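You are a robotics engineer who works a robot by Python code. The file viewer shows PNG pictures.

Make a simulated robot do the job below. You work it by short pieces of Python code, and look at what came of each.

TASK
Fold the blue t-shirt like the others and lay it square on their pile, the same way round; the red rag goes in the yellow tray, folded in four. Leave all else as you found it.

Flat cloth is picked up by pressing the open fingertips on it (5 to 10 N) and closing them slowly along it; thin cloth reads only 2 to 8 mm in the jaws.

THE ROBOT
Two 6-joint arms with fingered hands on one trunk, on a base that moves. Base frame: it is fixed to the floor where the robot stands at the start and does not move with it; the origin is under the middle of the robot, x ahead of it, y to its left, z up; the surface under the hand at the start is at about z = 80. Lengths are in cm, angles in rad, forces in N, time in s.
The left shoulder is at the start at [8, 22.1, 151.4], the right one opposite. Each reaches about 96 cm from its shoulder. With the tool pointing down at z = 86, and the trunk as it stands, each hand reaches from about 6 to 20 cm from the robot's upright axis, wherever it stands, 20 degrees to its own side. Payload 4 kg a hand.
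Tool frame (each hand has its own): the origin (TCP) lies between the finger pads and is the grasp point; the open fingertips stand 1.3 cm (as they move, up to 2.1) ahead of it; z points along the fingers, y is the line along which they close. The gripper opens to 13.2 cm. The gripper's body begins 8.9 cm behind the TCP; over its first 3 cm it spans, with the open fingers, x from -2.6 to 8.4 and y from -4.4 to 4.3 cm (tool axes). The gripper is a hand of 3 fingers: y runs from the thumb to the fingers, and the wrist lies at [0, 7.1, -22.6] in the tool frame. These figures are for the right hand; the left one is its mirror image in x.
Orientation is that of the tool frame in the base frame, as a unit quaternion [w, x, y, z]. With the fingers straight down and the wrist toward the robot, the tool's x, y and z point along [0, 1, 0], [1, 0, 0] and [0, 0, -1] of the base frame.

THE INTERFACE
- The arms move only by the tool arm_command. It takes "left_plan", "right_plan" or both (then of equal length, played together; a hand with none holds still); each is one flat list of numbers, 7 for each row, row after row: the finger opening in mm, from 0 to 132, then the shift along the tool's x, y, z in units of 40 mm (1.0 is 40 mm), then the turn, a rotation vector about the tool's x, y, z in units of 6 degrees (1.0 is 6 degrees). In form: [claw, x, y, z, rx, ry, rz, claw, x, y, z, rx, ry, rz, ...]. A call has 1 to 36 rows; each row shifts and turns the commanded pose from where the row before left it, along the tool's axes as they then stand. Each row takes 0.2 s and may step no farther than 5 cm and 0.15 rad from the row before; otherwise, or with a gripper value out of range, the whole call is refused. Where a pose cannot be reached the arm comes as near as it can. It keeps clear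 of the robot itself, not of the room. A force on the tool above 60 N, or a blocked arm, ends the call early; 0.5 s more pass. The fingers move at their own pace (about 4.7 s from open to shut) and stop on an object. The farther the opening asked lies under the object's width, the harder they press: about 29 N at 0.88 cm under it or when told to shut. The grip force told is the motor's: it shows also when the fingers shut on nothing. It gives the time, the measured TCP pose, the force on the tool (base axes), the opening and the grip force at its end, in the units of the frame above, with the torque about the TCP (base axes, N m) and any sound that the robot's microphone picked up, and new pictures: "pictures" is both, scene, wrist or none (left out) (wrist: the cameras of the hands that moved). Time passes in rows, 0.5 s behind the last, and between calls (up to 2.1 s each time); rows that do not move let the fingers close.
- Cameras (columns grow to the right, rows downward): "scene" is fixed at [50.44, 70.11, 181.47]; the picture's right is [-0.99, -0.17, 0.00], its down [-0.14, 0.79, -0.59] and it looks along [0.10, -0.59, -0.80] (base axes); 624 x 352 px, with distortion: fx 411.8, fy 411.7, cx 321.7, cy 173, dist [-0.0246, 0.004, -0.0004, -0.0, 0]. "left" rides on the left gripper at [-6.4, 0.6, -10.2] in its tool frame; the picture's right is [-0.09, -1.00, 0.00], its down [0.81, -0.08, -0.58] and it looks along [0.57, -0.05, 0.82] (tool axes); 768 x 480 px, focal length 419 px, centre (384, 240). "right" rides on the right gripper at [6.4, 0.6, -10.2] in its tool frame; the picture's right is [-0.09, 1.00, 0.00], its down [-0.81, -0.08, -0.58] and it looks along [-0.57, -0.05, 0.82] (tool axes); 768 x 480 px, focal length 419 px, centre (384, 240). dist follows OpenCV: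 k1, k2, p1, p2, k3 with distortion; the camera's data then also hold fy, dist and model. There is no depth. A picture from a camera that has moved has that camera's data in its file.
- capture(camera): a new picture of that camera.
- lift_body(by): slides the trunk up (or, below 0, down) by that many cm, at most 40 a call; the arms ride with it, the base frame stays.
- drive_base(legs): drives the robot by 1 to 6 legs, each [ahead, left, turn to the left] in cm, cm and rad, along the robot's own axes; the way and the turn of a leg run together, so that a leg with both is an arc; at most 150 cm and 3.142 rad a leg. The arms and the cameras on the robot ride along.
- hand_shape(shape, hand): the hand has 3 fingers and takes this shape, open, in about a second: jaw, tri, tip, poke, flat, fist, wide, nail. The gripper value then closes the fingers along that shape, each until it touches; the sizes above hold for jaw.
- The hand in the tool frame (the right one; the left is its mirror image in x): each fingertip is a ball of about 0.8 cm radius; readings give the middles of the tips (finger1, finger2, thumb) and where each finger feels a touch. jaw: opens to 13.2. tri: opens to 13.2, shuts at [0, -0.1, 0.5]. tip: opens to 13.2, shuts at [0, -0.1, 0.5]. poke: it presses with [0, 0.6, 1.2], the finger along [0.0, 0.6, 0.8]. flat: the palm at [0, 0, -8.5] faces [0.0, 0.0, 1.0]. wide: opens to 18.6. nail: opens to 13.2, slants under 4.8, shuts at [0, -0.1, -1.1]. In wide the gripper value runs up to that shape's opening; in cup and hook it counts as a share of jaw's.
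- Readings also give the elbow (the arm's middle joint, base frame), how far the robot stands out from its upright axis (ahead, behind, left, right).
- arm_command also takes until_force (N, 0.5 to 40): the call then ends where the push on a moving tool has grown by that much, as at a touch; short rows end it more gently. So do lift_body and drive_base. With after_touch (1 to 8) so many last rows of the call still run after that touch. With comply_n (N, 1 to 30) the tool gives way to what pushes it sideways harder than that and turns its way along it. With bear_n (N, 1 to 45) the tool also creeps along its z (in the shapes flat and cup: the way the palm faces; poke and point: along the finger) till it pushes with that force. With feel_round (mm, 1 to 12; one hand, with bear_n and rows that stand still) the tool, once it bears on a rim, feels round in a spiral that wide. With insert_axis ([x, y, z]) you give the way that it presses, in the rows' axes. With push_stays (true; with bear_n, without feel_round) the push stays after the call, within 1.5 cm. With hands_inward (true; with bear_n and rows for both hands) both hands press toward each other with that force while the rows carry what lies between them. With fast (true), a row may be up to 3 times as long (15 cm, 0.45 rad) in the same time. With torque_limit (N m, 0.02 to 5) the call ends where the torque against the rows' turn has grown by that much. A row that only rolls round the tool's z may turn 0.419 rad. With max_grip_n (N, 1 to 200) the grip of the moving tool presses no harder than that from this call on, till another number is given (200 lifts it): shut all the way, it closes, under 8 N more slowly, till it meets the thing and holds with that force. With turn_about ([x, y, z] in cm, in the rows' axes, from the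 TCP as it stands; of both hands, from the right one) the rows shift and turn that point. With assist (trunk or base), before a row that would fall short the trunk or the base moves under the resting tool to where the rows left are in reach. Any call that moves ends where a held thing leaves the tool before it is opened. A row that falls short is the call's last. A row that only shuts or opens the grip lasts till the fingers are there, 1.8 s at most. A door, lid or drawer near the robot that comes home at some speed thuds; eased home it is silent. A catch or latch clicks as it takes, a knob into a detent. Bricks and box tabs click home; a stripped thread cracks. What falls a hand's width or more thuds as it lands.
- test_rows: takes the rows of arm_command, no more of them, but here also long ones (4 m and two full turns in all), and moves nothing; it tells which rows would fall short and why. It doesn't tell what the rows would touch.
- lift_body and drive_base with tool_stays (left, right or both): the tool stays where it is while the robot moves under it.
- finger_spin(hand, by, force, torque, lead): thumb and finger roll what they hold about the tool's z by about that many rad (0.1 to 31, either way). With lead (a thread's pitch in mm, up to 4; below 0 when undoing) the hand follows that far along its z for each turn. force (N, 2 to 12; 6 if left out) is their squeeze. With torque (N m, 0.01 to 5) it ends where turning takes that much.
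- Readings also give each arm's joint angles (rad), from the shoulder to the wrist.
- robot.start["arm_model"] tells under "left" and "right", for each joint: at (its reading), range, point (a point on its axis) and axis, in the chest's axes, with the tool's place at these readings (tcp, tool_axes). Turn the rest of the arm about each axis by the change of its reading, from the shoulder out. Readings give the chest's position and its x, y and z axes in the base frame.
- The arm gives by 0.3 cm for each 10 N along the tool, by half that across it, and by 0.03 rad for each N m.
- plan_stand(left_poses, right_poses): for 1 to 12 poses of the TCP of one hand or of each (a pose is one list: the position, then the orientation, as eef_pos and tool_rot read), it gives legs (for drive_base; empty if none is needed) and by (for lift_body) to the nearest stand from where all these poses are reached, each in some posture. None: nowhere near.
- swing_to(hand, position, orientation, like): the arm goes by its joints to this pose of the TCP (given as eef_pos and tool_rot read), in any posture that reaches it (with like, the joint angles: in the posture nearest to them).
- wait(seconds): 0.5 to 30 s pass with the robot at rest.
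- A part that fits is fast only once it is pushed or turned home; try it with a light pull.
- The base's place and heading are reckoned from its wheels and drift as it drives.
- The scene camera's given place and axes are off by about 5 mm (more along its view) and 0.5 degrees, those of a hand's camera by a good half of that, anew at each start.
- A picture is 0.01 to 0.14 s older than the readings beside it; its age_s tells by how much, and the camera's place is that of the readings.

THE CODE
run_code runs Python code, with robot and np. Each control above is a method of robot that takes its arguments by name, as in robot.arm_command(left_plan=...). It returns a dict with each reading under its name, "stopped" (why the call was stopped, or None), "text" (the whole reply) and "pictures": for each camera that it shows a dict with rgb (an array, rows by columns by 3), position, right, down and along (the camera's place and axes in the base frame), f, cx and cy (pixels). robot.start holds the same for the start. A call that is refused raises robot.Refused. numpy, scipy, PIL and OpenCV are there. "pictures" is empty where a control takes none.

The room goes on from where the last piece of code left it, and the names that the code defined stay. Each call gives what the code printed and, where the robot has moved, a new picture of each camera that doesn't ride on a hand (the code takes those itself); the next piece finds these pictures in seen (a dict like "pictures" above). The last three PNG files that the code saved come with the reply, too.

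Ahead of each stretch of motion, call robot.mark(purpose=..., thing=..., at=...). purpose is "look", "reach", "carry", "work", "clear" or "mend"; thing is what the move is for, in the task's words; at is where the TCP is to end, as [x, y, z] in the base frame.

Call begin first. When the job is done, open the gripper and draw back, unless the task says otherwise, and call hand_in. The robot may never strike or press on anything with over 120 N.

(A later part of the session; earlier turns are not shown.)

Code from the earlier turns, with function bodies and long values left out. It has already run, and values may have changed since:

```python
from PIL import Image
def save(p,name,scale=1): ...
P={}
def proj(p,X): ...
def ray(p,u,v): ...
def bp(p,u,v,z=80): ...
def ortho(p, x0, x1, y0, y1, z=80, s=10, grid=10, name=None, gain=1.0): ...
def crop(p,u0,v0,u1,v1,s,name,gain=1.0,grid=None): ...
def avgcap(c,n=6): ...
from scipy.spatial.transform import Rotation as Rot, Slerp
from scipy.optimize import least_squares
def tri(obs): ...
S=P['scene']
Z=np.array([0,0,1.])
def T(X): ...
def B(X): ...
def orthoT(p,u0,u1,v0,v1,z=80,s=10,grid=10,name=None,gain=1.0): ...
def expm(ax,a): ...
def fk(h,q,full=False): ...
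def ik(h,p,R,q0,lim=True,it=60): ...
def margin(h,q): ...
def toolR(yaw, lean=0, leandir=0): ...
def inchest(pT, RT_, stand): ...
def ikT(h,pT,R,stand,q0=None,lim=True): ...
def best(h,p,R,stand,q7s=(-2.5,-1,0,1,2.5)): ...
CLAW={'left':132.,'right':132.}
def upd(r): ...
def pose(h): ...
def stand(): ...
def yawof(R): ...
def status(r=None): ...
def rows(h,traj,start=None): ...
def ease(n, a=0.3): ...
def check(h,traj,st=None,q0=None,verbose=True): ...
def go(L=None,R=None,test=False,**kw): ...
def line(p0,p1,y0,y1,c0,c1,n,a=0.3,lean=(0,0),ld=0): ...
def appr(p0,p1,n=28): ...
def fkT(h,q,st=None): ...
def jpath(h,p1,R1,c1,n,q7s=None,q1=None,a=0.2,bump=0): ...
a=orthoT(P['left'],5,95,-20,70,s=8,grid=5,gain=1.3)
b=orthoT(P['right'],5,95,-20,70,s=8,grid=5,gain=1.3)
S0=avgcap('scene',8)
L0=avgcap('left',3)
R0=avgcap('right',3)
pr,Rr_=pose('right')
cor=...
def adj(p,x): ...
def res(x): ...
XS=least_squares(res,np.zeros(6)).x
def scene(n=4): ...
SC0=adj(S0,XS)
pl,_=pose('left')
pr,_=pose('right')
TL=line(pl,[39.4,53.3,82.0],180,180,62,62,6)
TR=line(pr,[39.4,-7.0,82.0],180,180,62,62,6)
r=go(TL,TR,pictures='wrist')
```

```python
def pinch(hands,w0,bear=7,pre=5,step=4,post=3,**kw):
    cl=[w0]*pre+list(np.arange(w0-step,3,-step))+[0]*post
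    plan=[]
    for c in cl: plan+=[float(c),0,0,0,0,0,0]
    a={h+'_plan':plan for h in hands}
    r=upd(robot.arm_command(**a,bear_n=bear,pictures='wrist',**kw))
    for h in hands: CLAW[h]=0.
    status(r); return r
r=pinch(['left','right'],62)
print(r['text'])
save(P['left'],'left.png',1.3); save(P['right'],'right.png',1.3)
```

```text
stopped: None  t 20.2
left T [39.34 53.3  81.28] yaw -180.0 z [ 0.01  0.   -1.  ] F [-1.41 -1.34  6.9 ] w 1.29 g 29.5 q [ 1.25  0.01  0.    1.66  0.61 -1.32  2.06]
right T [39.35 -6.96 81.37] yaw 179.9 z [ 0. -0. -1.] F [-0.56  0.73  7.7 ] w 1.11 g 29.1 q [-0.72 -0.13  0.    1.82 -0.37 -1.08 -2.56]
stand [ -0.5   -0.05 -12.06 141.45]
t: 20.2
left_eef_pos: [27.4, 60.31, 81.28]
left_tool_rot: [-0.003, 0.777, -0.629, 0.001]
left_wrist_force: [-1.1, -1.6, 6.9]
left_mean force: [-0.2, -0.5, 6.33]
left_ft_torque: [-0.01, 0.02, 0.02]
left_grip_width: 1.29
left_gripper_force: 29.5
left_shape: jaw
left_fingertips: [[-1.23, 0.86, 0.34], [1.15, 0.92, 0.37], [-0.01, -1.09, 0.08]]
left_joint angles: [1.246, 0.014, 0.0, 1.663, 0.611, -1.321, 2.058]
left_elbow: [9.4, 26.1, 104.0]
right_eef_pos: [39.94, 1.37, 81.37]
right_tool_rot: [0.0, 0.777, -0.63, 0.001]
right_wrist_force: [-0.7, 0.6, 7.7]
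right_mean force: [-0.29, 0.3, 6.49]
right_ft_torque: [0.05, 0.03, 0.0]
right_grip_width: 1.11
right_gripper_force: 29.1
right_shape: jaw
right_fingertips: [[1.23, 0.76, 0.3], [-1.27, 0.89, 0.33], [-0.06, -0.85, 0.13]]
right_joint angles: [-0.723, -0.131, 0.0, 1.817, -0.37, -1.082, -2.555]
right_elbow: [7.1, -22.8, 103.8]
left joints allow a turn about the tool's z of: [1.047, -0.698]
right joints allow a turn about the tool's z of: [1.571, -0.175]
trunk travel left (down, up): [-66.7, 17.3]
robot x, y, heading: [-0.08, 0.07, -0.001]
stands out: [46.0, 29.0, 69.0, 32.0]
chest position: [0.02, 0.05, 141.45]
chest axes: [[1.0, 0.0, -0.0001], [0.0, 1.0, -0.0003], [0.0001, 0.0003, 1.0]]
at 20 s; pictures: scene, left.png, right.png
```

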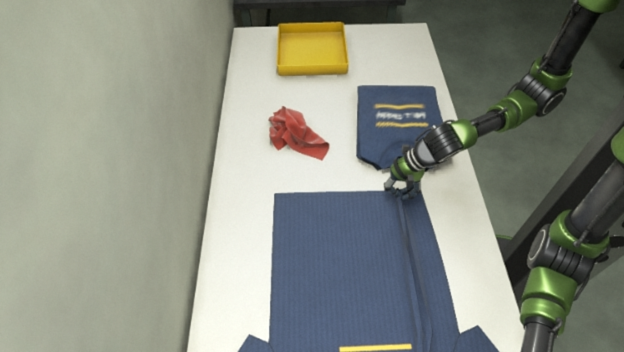

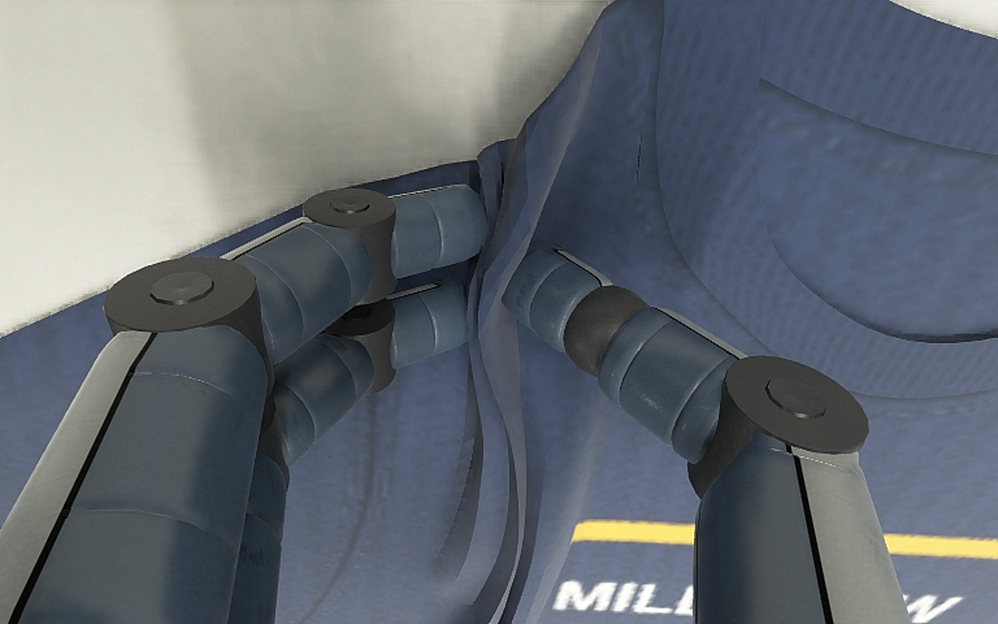

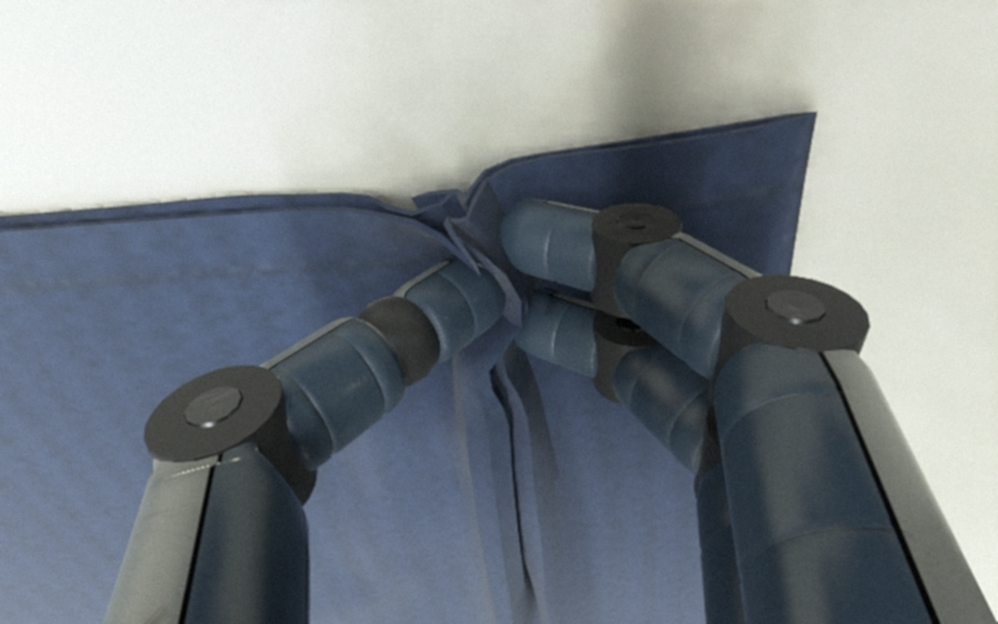

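```python
robot.mark(purpose='work',thing='blue t-shirt, fold near side and sleeve under',at=[float(x) for x in B([61,53.6,106])])
pl,_=pose('left'); pr,_=pose('right')
def poly(pts,n,a=0.25,smooth=True):
    from scipy.interpolate import PchipInterpolator
    pts=np.array(pts,float); d=np.r_[0,np.cumsum(np.linalg.norm(np.diff(pts[:,:3],axis=0),axis=1)+1e-6)]
    f=PchipInterpolator(d,pts,axis=0); return f(ease(n,a)*d[-1])
def poly2(A,Bp,n,a=0.25):
    from scipy.interpolate import PchipInterpolator
    A=np.array(A,float); Bp=np.array(Bp,float)
    d=np.r_[0,np.cumsum(np.maximum(np.linalg.norm(np.diff(A[:,:3],axis=0),axis=1),np.linalg.norm(np.diff(Bp[:,:3],axis=0),axis=1))+1e-6)]
    s=ease(n,a)*d[-1]
    return PchipInterpolator(d,A,axis=0)(s),PchipInterpolator(d,Bp,axis=0)(s)
A,Bq=poly2([pl,[40.2,53.4,83.5],[61.5,53.7,106]],[pr,[40.2,-7.1,83.5],[61.5,-7.4,106]],20)
TL=[(p,toolR(180),0) for p in A]; TR=[(p,toolR(180),0) for p in Bq]
check('left',TL); check('right',TR)
r=go(TL,TR,pictures='wrist')
def show(gain=1.3,s=1.3):
    for h in['left','right']:
        im=np.clip(255*(P[h]['rgb']/255.)**(1/gain),0,255).astype(np.uint8)
        Image.fromarray(im).resize((int(768*s),int(480*s)),Image.LANCZOS).save(h+'.png')
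show()
SC=scene(); crop(SC,180,60,560,352,3,'c1.png',1.3)
```

```text
left maxerr 0.00 at 0 min margin 0.40 at 19 max dq 0.05 step 2.15 turn 0.006 q end [ 0.88  0.58  0.    1.58  0.41 -1.59  2.6 ]
right maxerr 0.00 at 0 min margin 0.11 at 19 max dq 0.05 step 2.18 turn 0.002 q end [-0.51  0.58  0.    1.59 -0.19 -1.5  -2.9 ]
stopped: None  t 24.7
left T [ 61.57  53.76 105.57] yaw -180.0 z [-0.   -0.01 -1.  ] F [-0.03 -0.61 -0.7 ] w 1.26 g 29.1 q [ 0.89  0.57  0.    1.61  0.42 -1.6   2.6 ]
right T [ 61.6   -7.31 105.65] yaw -179.7 z [-0.   -0.01 -1.  ] F [-0.25  0.77 -0.8 ] w 1.04 g 29.6 q [-0.51  0.56  0.    1.62 -0.19 -1.51 -2.9 ]
stand [ -0.09   0.1  -12.06 141.44]
at 25 s; pictures: scene, left.png, right.png, c1.png
```

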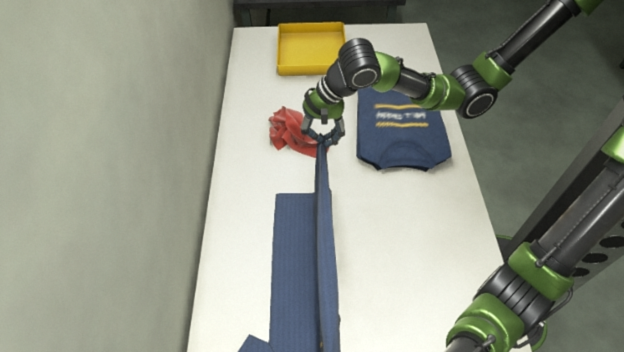

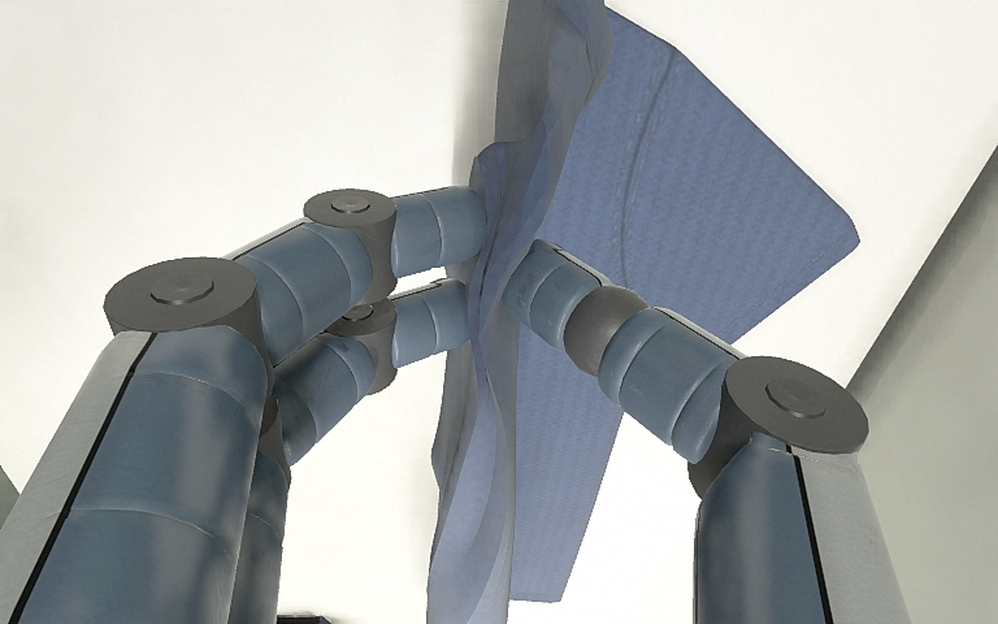

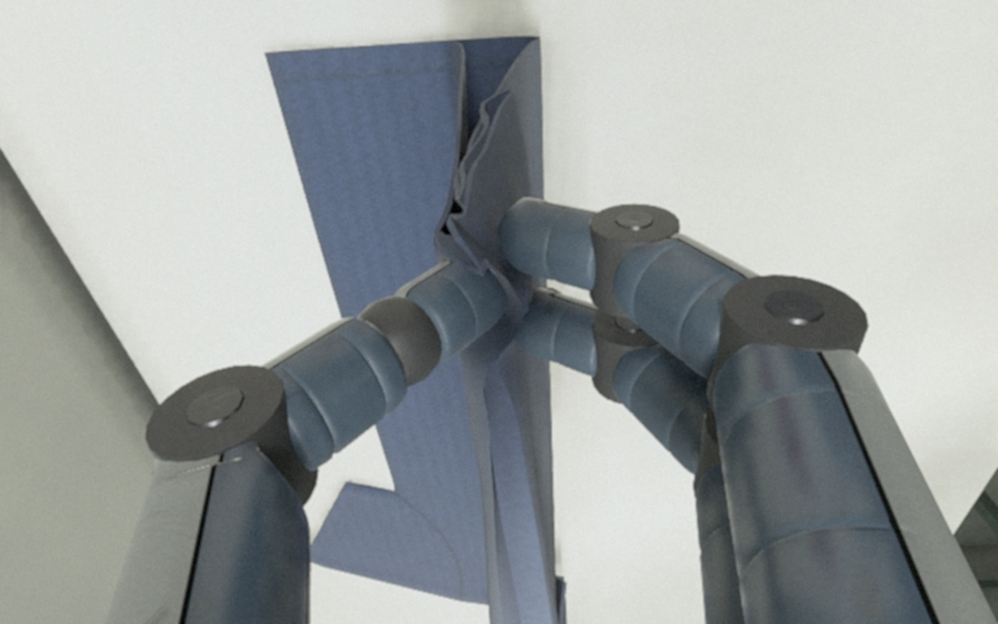

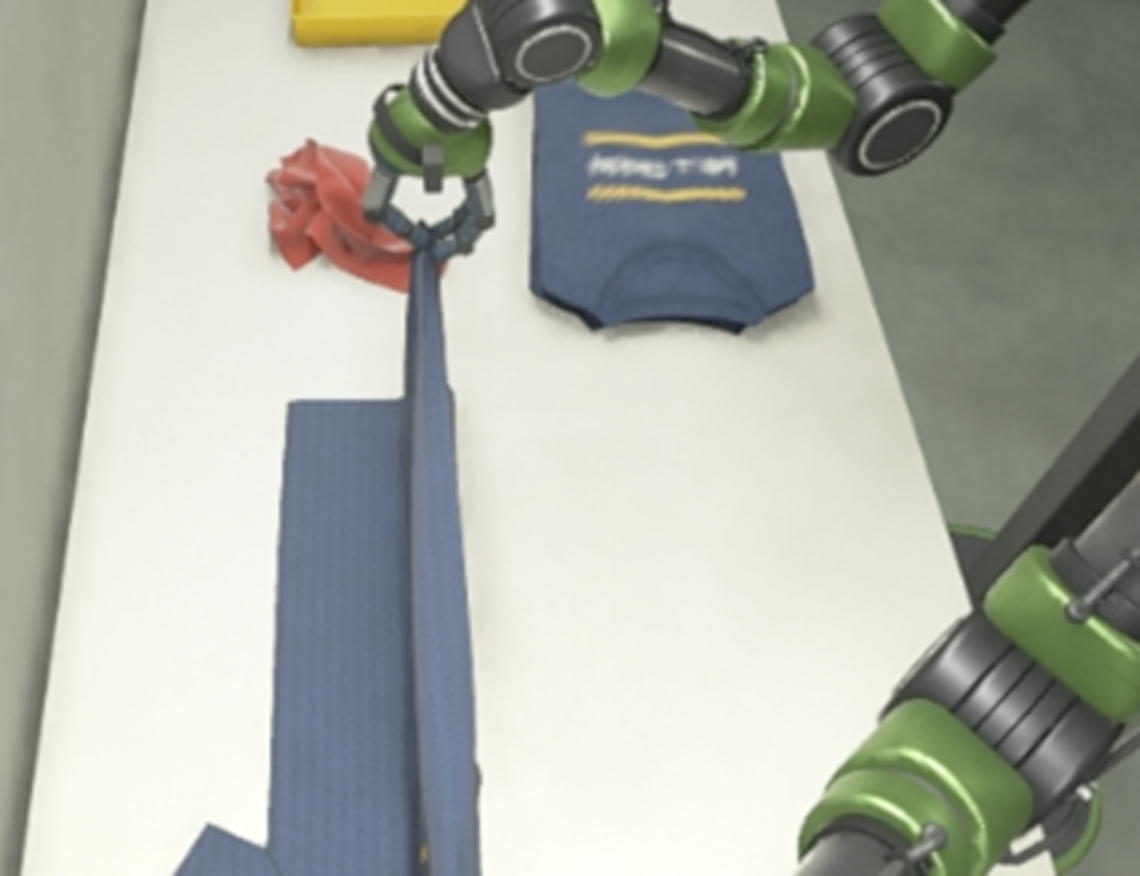

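```python
pl,_=pose('left'); pr,_=pose('right')
way=[(58,103.8,0),(50,94.5,5),(42,85.8,15),(37.3,82.6,20)]
A,Bq=poly2([[*pl,0]]+[[u,53.7,z,l] for u,z,l in way],[[*pr,0]]+[[u,-7.4,z,l] for u,z,l in way],26,0.2)
TL=[(p[:3],toolR(180,p[3],180),0) for p in A]; TR=[(p[:3],toolR(180,p[3],180),0) for p in Bq]
check('left',TL); check('right',TR)
robot.mark(purpose='work',thing='blue t-shirt, fold near side and sleeve under',at=[float(x) for x in B([37.3,53.7,82.6])])
r=go(TL,TR,pictures='wrist'); show()
SC=scene(); orthoT(SC,10,100,-30,45,z=80.5,s=11,name='o1.png',grid=5,gain=1.3)
```

```text
left maxerr 0.01 at 1 min margin 0.39 at 25 max dq 0.06 step 1.57 turn 0.025 q end [ 1.48 -0.08  0.    1.68  1.02 -1.33  1.76]
right maxerr 0.01 at 1 min margin 0.11 at 0 max dq 0.07 step 1.56 turn 0.025 q end [-0.89 -0.34  0.    1.92 -0.82 -0.84 -2.14]
stopped: None  t 30.9
left T [37.3  53.81 82.59] yaw 179.9 z [ 0.35  0.   -0.94] F [ 0.25 -0.26  0.  ] w 1.26 g 29.2 q [ 1.48 -0.07  0.    1.69  1.02 -1.33  1.75]
right T [37.17 -7.28 82.7 ] yaw 179.9 z [ 0.33 -0.   -0.94] F [ 0.04  1.63 -0.6 ] w 1.0 g 28.7 q [-0.89 -0.34  0.    1.93 -0.81 -0.85 -2.14]
stand [ -0.41  -0.   -12.06 141.44]
at 31 s; pictures: scene, left.png, right.png, o1.png
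```

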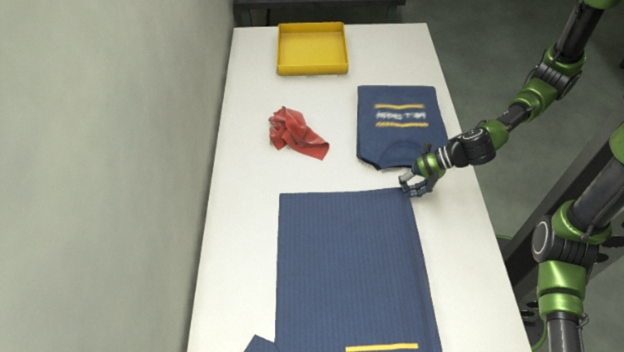

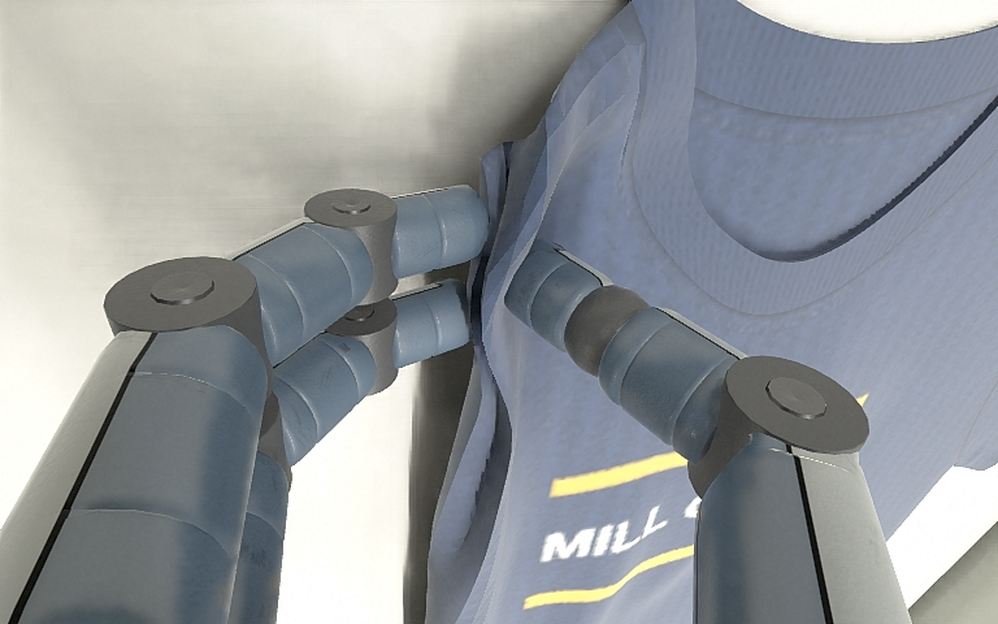

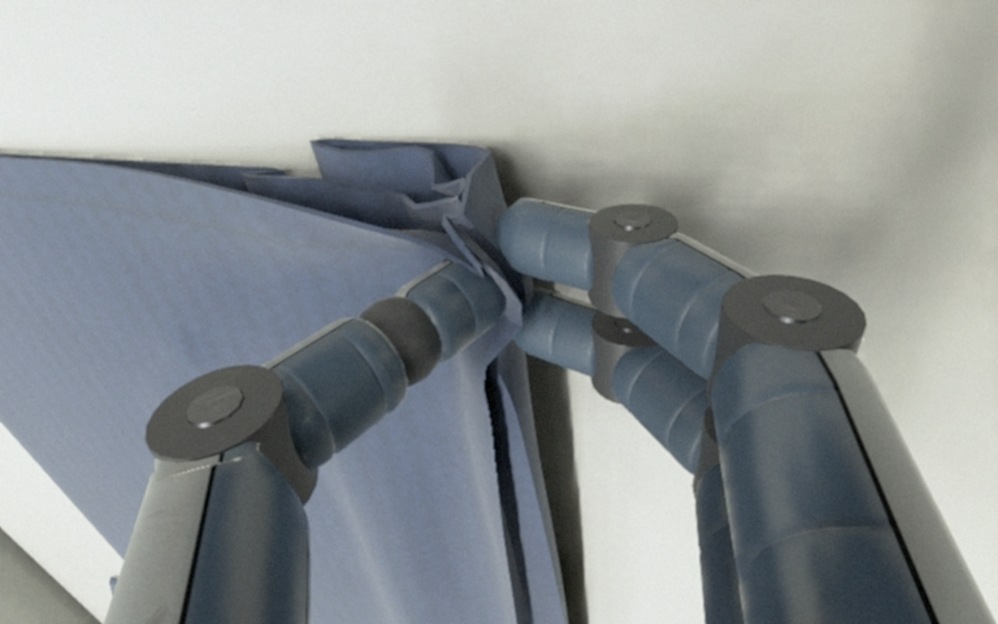

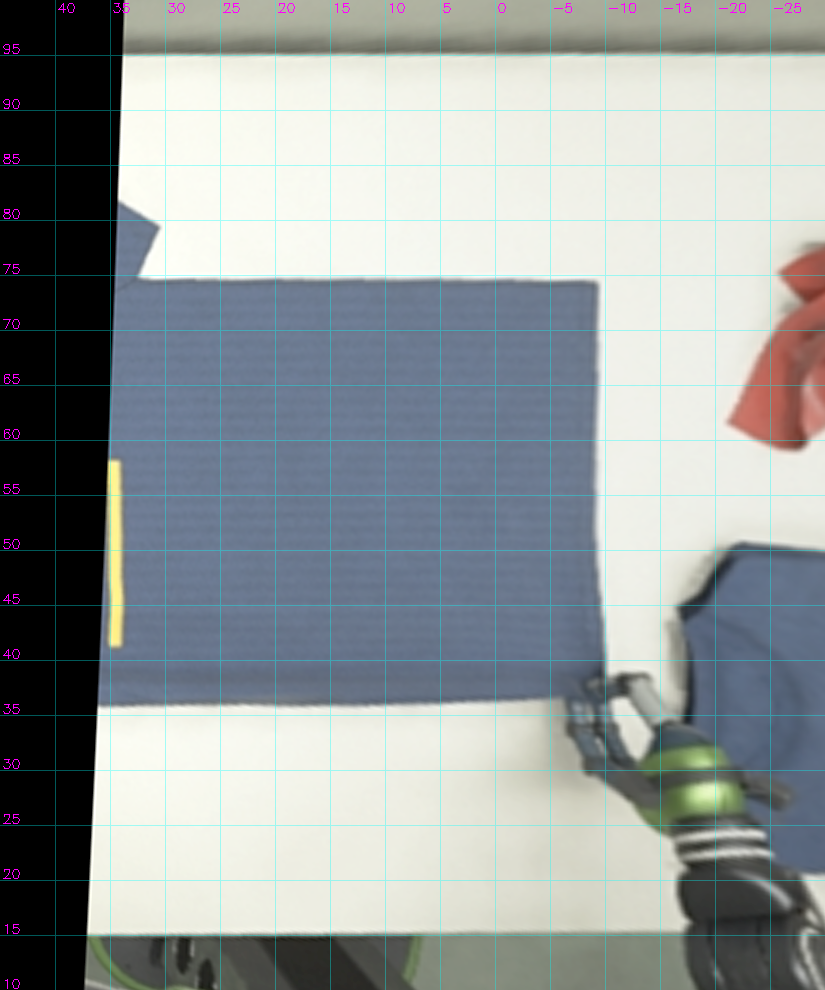

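```python
Rk=avgcap('right',6)
crop(Rk,80,70,460,290,4,'c1.png',1.8,20)
for u,v in [(310/1.3,140/1.3),(243/1.3,178/1.3),(490/1.3,150/1.3),(290/1.3,172/1.3)]: print(T(bp(Rk,u,v,80.4)))
```

```text
[43.1  -9.65 80.4 ]
[45.9  -8.48 80.4 ]
[38.02 -9.51 80.4 ]
[44.1  -8.73 80.4 ]
at 31 s; pictures: c1.png
```

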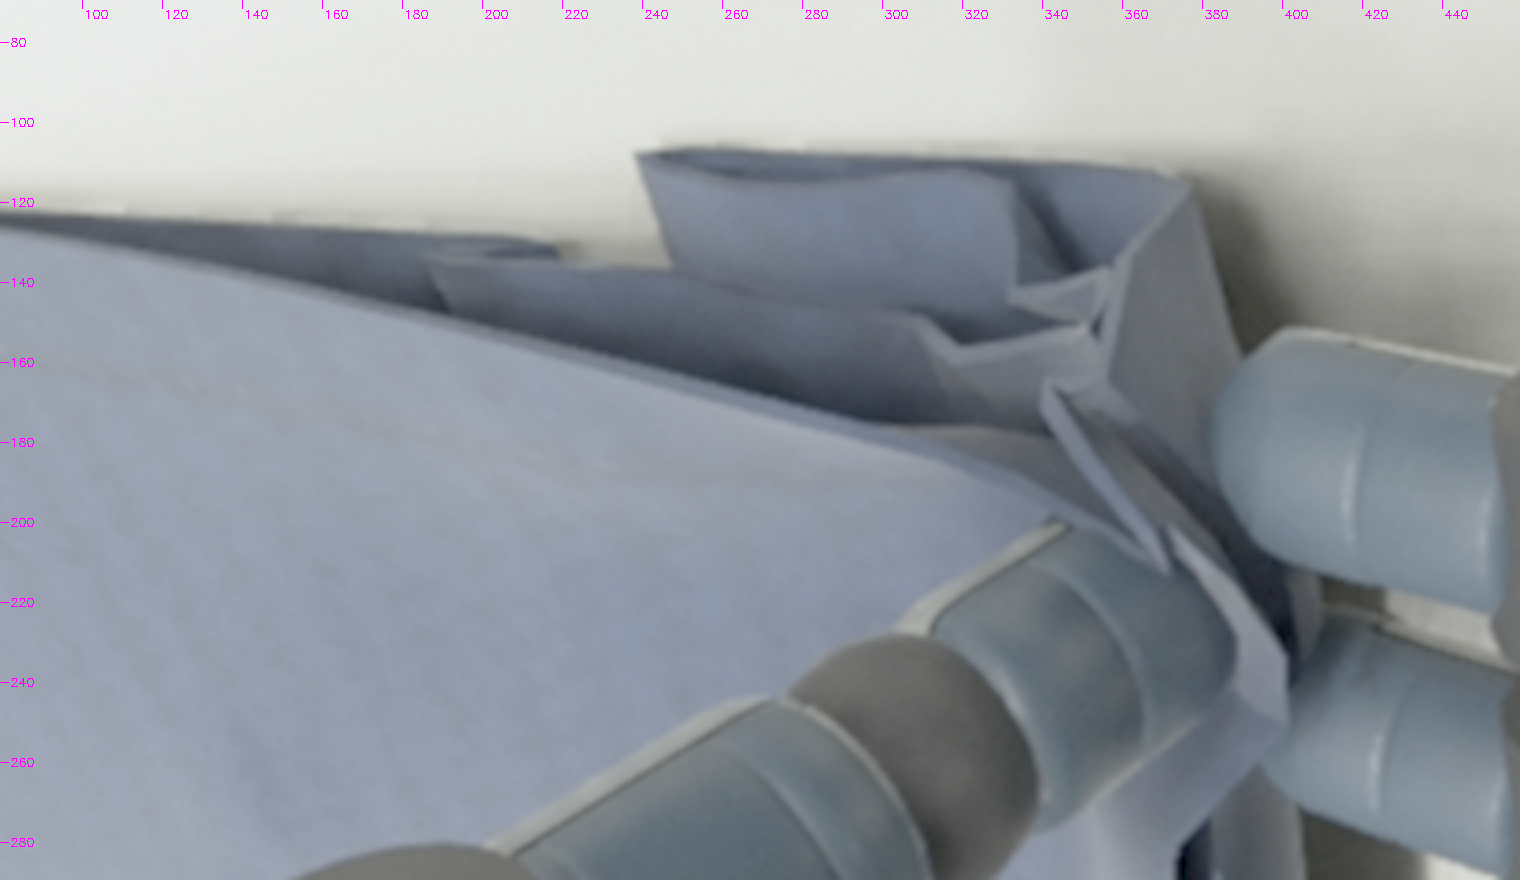

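```python
pl,Rl=pose('left'); pr,Rr_=pose('right')
def rel(p,R,v):
    out=[]
    for c,dz in [(8,0),(15,0.0),(21,0.1),(27,0.25),(33,0.5),(38,1.0)]:
        out.append((p+Z*dz,R,c))
    return out
TL=rel(pl,Rl,0); TR=rel(pr,Rr_,0)
way=[(36.6,86.5,18,44),(42,91.5,12,54),(55,93.5,4,60),(64,92,0,60)]
A,Bq=poly2([[*TL[-1][0],20,38]]+[[u,53.7,z,l,c] for u,z,l,c in way],[[*TR[-1][0],20,38]]+[[u,-7.0,z,l,c] for u,z,l,c in way],20,0.25)
TL+=[(p[:3],toolR(180,p[3],180),p[4]) for p in A]; TR+=[(p[:3],toolR(180,p[3],180),p[4]) for p in Bq]
check('left',TL); check('right',TR)
robot.mark(purpose='reach',thing='blue t-shirt, let go and go to the far side fold line',at=[float(x) for x in B([64,53.7,92])])
r=go(TL,TR,pictures='wrist'); show()
SC=scene()
a=orthoT(P['left'],25,95,-20,70,z=80.6,s=8,grid=5,gain=1.3); b=orthoT(P['right'],25,95,-20,70,z=80.6,s=8,grid=5,gain=1.3); c=orthoT(SC,25,95,-20,70,z=80.6,s=8,grid=5,gain=1.3)
Image.fromarray(np.vstack([np.hstack([a,b]),np.hstack([c,c*0])])).save('o1.png')
```

```text
left maxerr 0.00 at 6 min margin 0.39 at 7 max dq 0.08 step 2.32 turn 0.030 q end [ 0.86  0.52  0.    1.27  0.42 -1.23  2.47]
right maxerr 0.00 at 5 min margin 0.18 at 25 max dq 0.10 step 2.32 turn 0.030 q end [-0.5   0.53  0.    1.25 -0.21 -1.12 -2.82]
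stopped: None  t 37.2
left T [64.05 53.74 91.9 ] yaw -180.0 z [ 0. -0. -1.] F [-0.45 -0.21 -0.3 ] w 5.88 g 0.0 q [ 0.86  0.5   0.    1.3   0.43 -1.24  2.47]
right T [64.01 -7.06 92.07] yaw 179.9 z [ 0.  0. -1.] F [-0.12 -0.08  0.  ] w 5.81 g 0.1 q [-0.5   0.51  0.    1.3  -0.21 -1.13 -2.82]
stand [ -0.08   0.09 -12.06 141.44]
at 37 s; pictures: scene, left.png, right.png, o1.png
```

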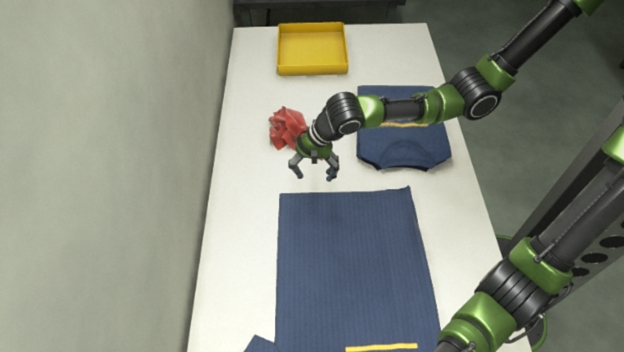

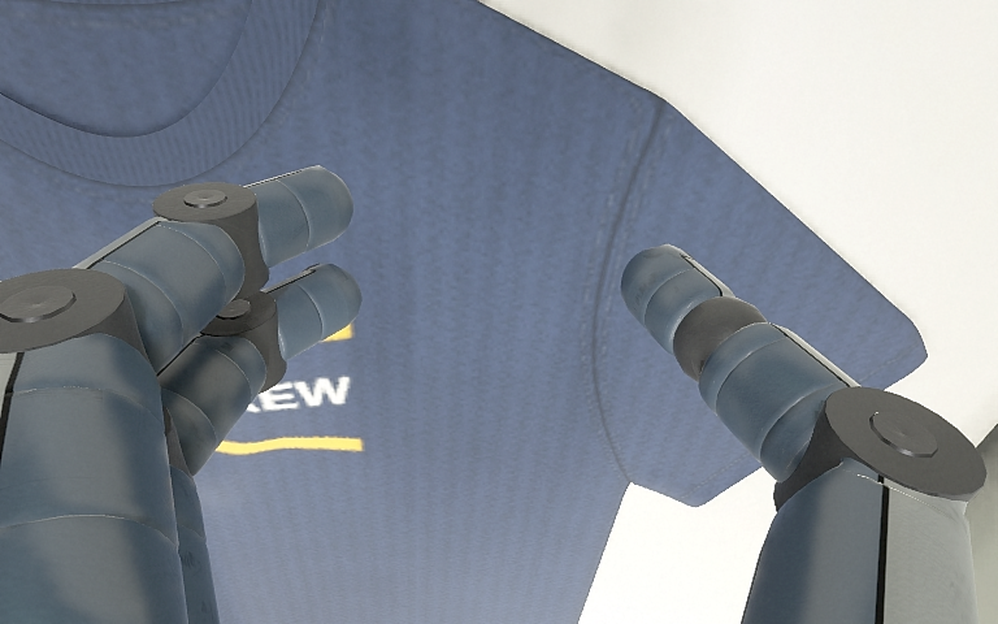

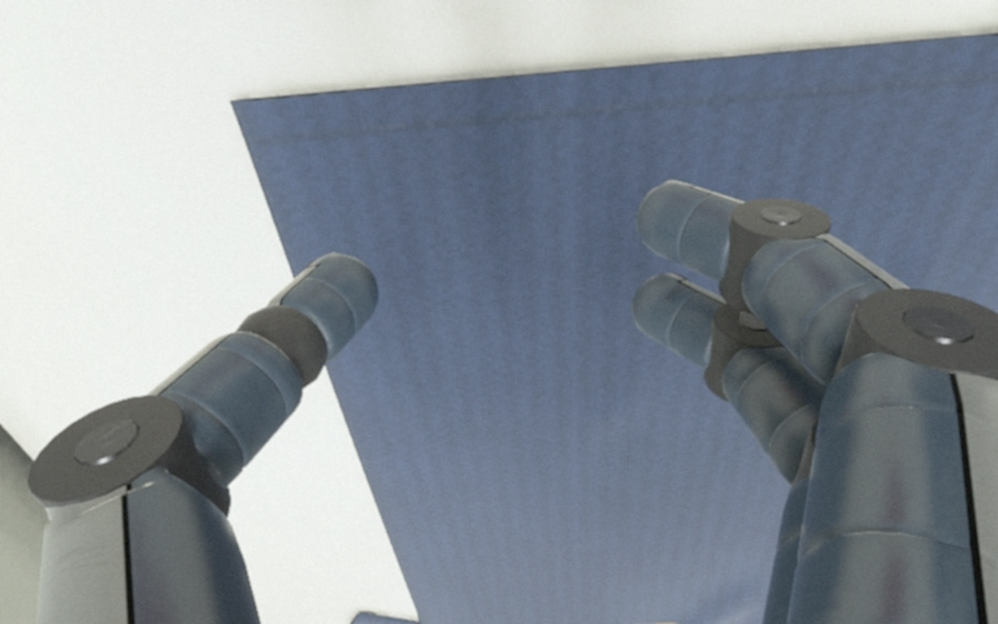

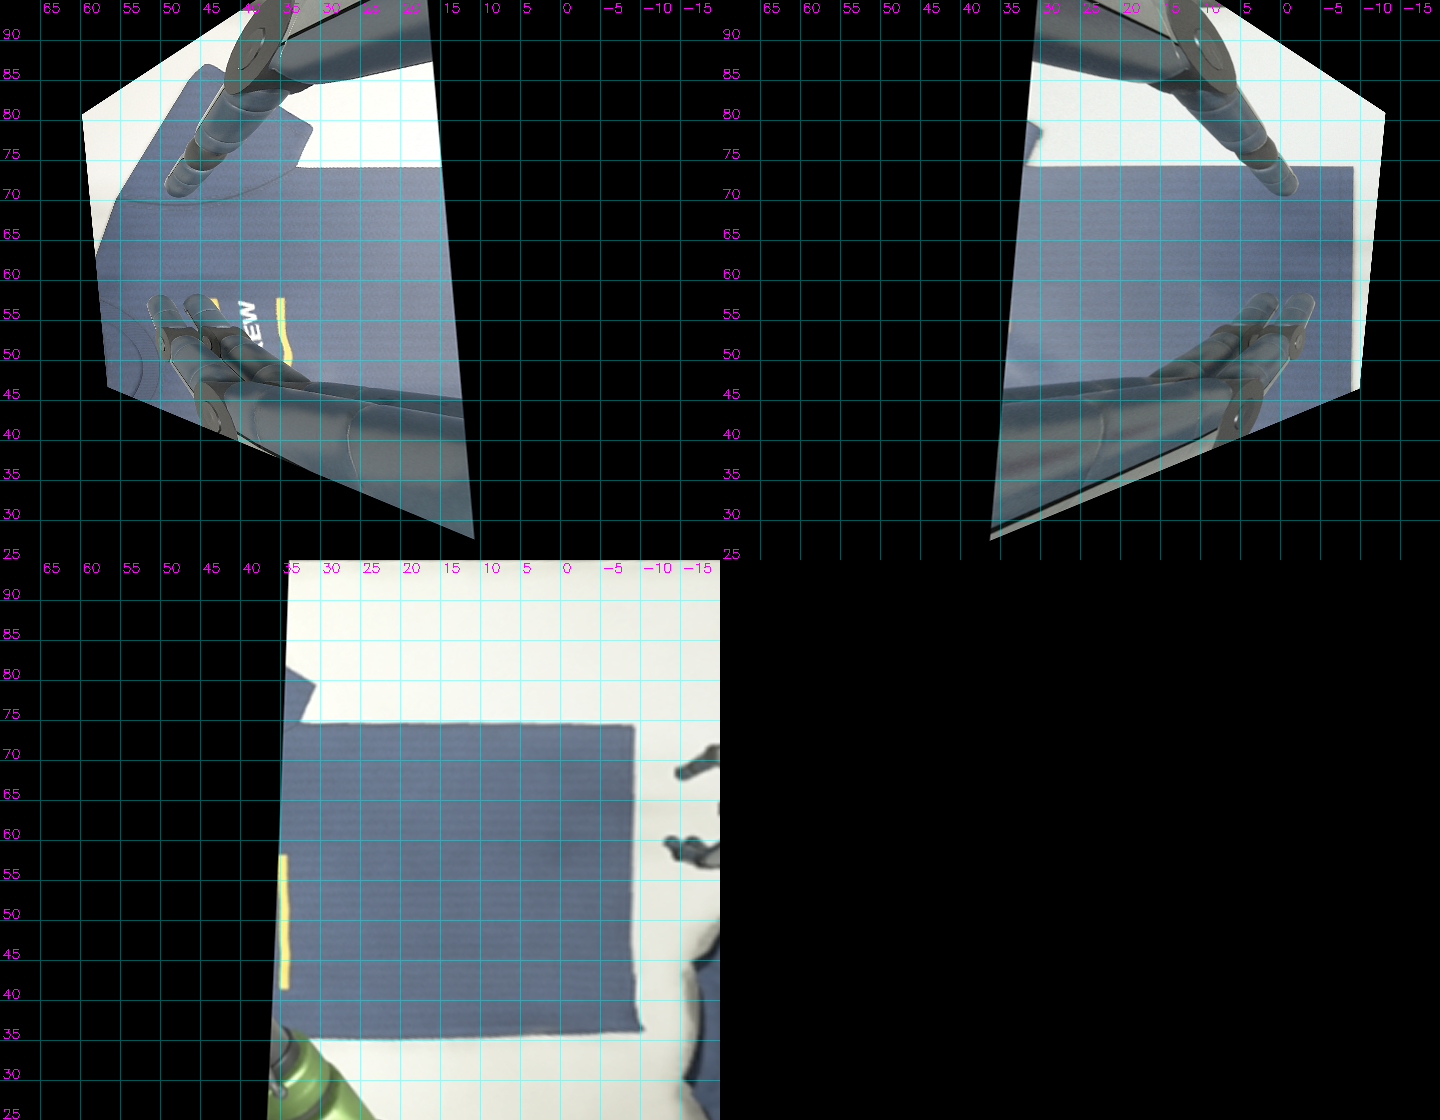

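```python
pl,_=pose('left'); pr,_=pose('right')
robot.mark(purpose='reach',thing='blue t-shirt, far side fold line at shoulder and hem',at=[float(x) for x in B([63.7,53.7,81.4])])
TL=line(pl,[63.7,53.7,81.9],180,180,60,60,9); TR=line(pr,[63.7,-6.8,81.9],180,180,60,60,9)
r=go(TL,TR)
def pinch2(hands,w0,fix=None,bear=7,pre=3,step=4,post=3,wend=8,**kw):
    # fix: {'left':+1} -> tool moves along +y*sign... sign=+1 keeps the two fingers still, -1 keeps the thumb still
    cl=[w0]*pre+list(np.arange(w0-step,3,-step))+[0]*post
    a={}
    for h in hands:
        plan=[]; prev=w0
        for c in cl:
            cc=max(c,wend); dy=(fix or {}).get(h,0)*(prev-cc)/2/40; prev=cc
            plan+=[float(c),0,float(dy),0,0,0,0]
        a[h+'_plan']=plan
    r=upd(robot.arm_command(**a,bear_n=bear,pictures='wrist',**kw))
    for h in hands: CLAW[h]=0.
    status(r); return r
r=pinch2(['left','right'],60,fix={'left':1,'right':1})
show()
SC=scene(); orthoT(SC,25,95,-20,45,z=80.6,s=11,name='o1.png',grid=5,gain=1.3)
```

```text
stopped: None  t 39.4
left T [63.72 53.67 81.91] yaw -180.0 z [-0.01  0.   -1.  ] F [-0.41 -0.01  0.4 ] w 5.88 g 0.1 q [ 0.86  0.5   0.    1.01  0.48 -0.98  2.33]
right T [63.74 -6.74 81.91] yaw 179.9 z [ 0. -0. -1.] F [ 0.18  0.37 -0.4 ] w 5.81 g 0.1 q [-0.51  0.51  0.    0.99 -0.26 -0.84 -2.73]
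stand [ -0.09   0.09 -12.06 141.44]
stopped: None  t 43.6
left T [61.18 53.72 81.22] yaw -179.9 z [-0.    0.01 -1.  ] F [ 1.74 -0.47  7.3 ] w 1.44 g 29.2 q [ 0.89  0.44  0.    1.09  0.49 -1.01  2.3 ]
right T [61.3  -6.71 81.32] yaw 179.9 z [ 0.01  0.   -1.  ] F [2.22 0.35 6.8 ] w 1.33 g 29.3 q [-0.52  0.43  0.    1.1  -0.27 -0.87 -2.72]
stand [ -0.27  -0.02 -12.06 141.45]
at 44 s; pictures: scene, left.png, right.png, o1.png
```

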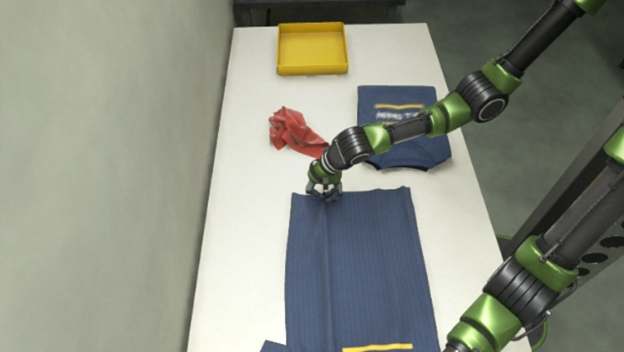

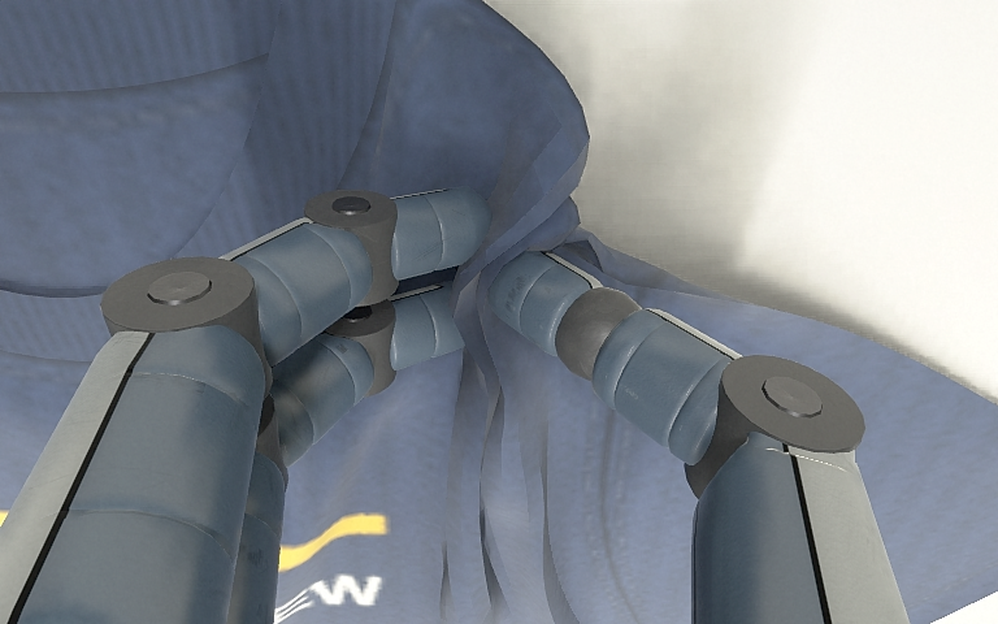

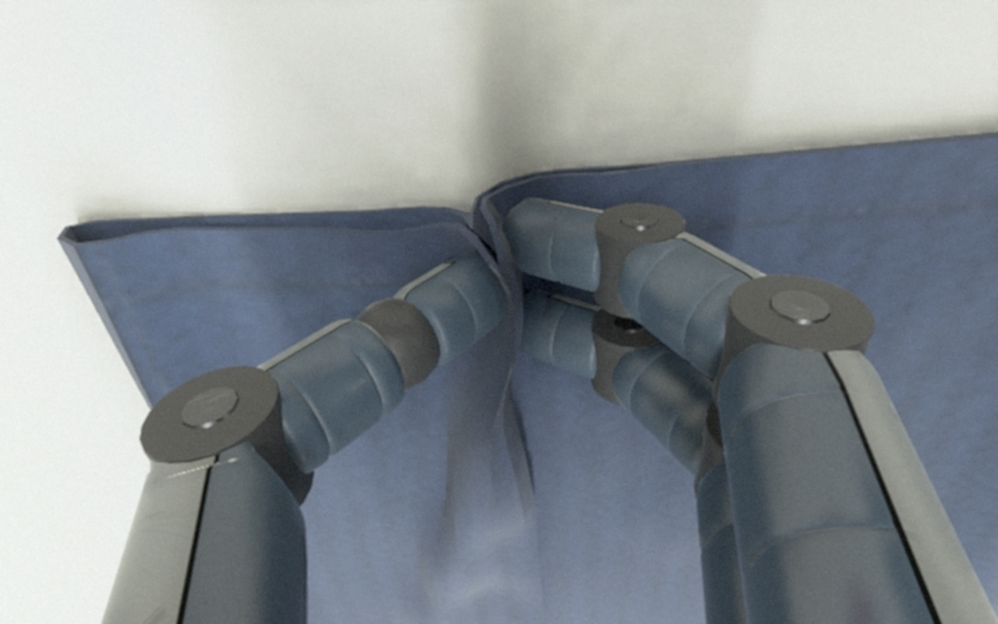

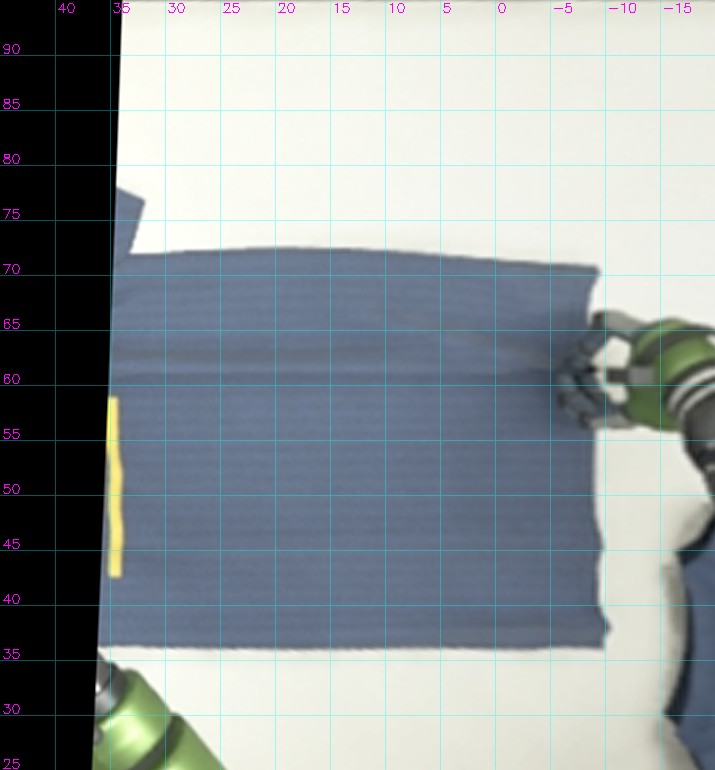

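```python
robot.mark(purpose='work',thing='blue t-shirt, fold far side and sleeve under',at=[float(x) for x in B([39.5,54,106])])
pl,_=pose('left'); pr,_=pose('right')
A,Bq=poly2([pl,[60.3,53.8,83.5],[39.3,54.1,106]],[pr,[60.3,-6.8,83.5],[39.3,-7.1,106]],22)
TL=[(p,toolR(180),0) for p in A]; TR=[(p,toolR(180),0) for p in Bq]
ql,el,ml=check('left',TL); qr,er,mr=check('right',TR)
t=go(TL,TR,test=True)
if 'every row' in t['text']:
    r=go(TL,TR,pictures='wrist'); show()
    SC=scene(); crop(SC,220,60,600,352,3,'c1.png',1.3)
```

```text
left maxerr 0.01 at 20 min margin 0.09 at 21 max dq 0.07 step 1.95 turn 0.007 q end [ 1.25  0.26  0.    2.12  0.63 -1.91  2.46]
right maxerr 0.01 at 20 min margin 0.19 at 18 max dq 0.08 step 1.93 turn 0.007 q end [-0.72  0.13  0.    2.32 -0.33 -1.8  -2.82]
every row is in reach
left fingertips at the last pose, as now bent (base frame): [[26.0, 62.2, 105.4], [26.4, 59.8, 105.4], [27.9, 61.4, 105.6]]
right fingertips at the last pose, as now bent (base frame): [[39.3, -0.2, 105.4], [38.8, 2.2, 105.4], [40.7, 1.3, 105.7]]
stopped: None  t 48.5
left T [ 39.22  54.21 105.6 ] yaw -179.9 z [-0. -0. -1.] F [-0.29 -1.37 -0.5 ] w 1.33 g 29.3 q [ 1.26  0.26  0.    2.13  0.64 -1.92  2.46]
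right T [ 39.24  -7.09 105.69] yaw 179.9 z [-0.  0. -1.] F [ 0.17  0.78 -1.  ] w 1.22 g 29.1 q [-0.72  0.11  0.    2.33 -0.33 -1.8  -2.81]
stand [ -0.3    0.07 -12.06 141.44]
at 49 s; pictures: scene, left.png, right.png, c1.png
```

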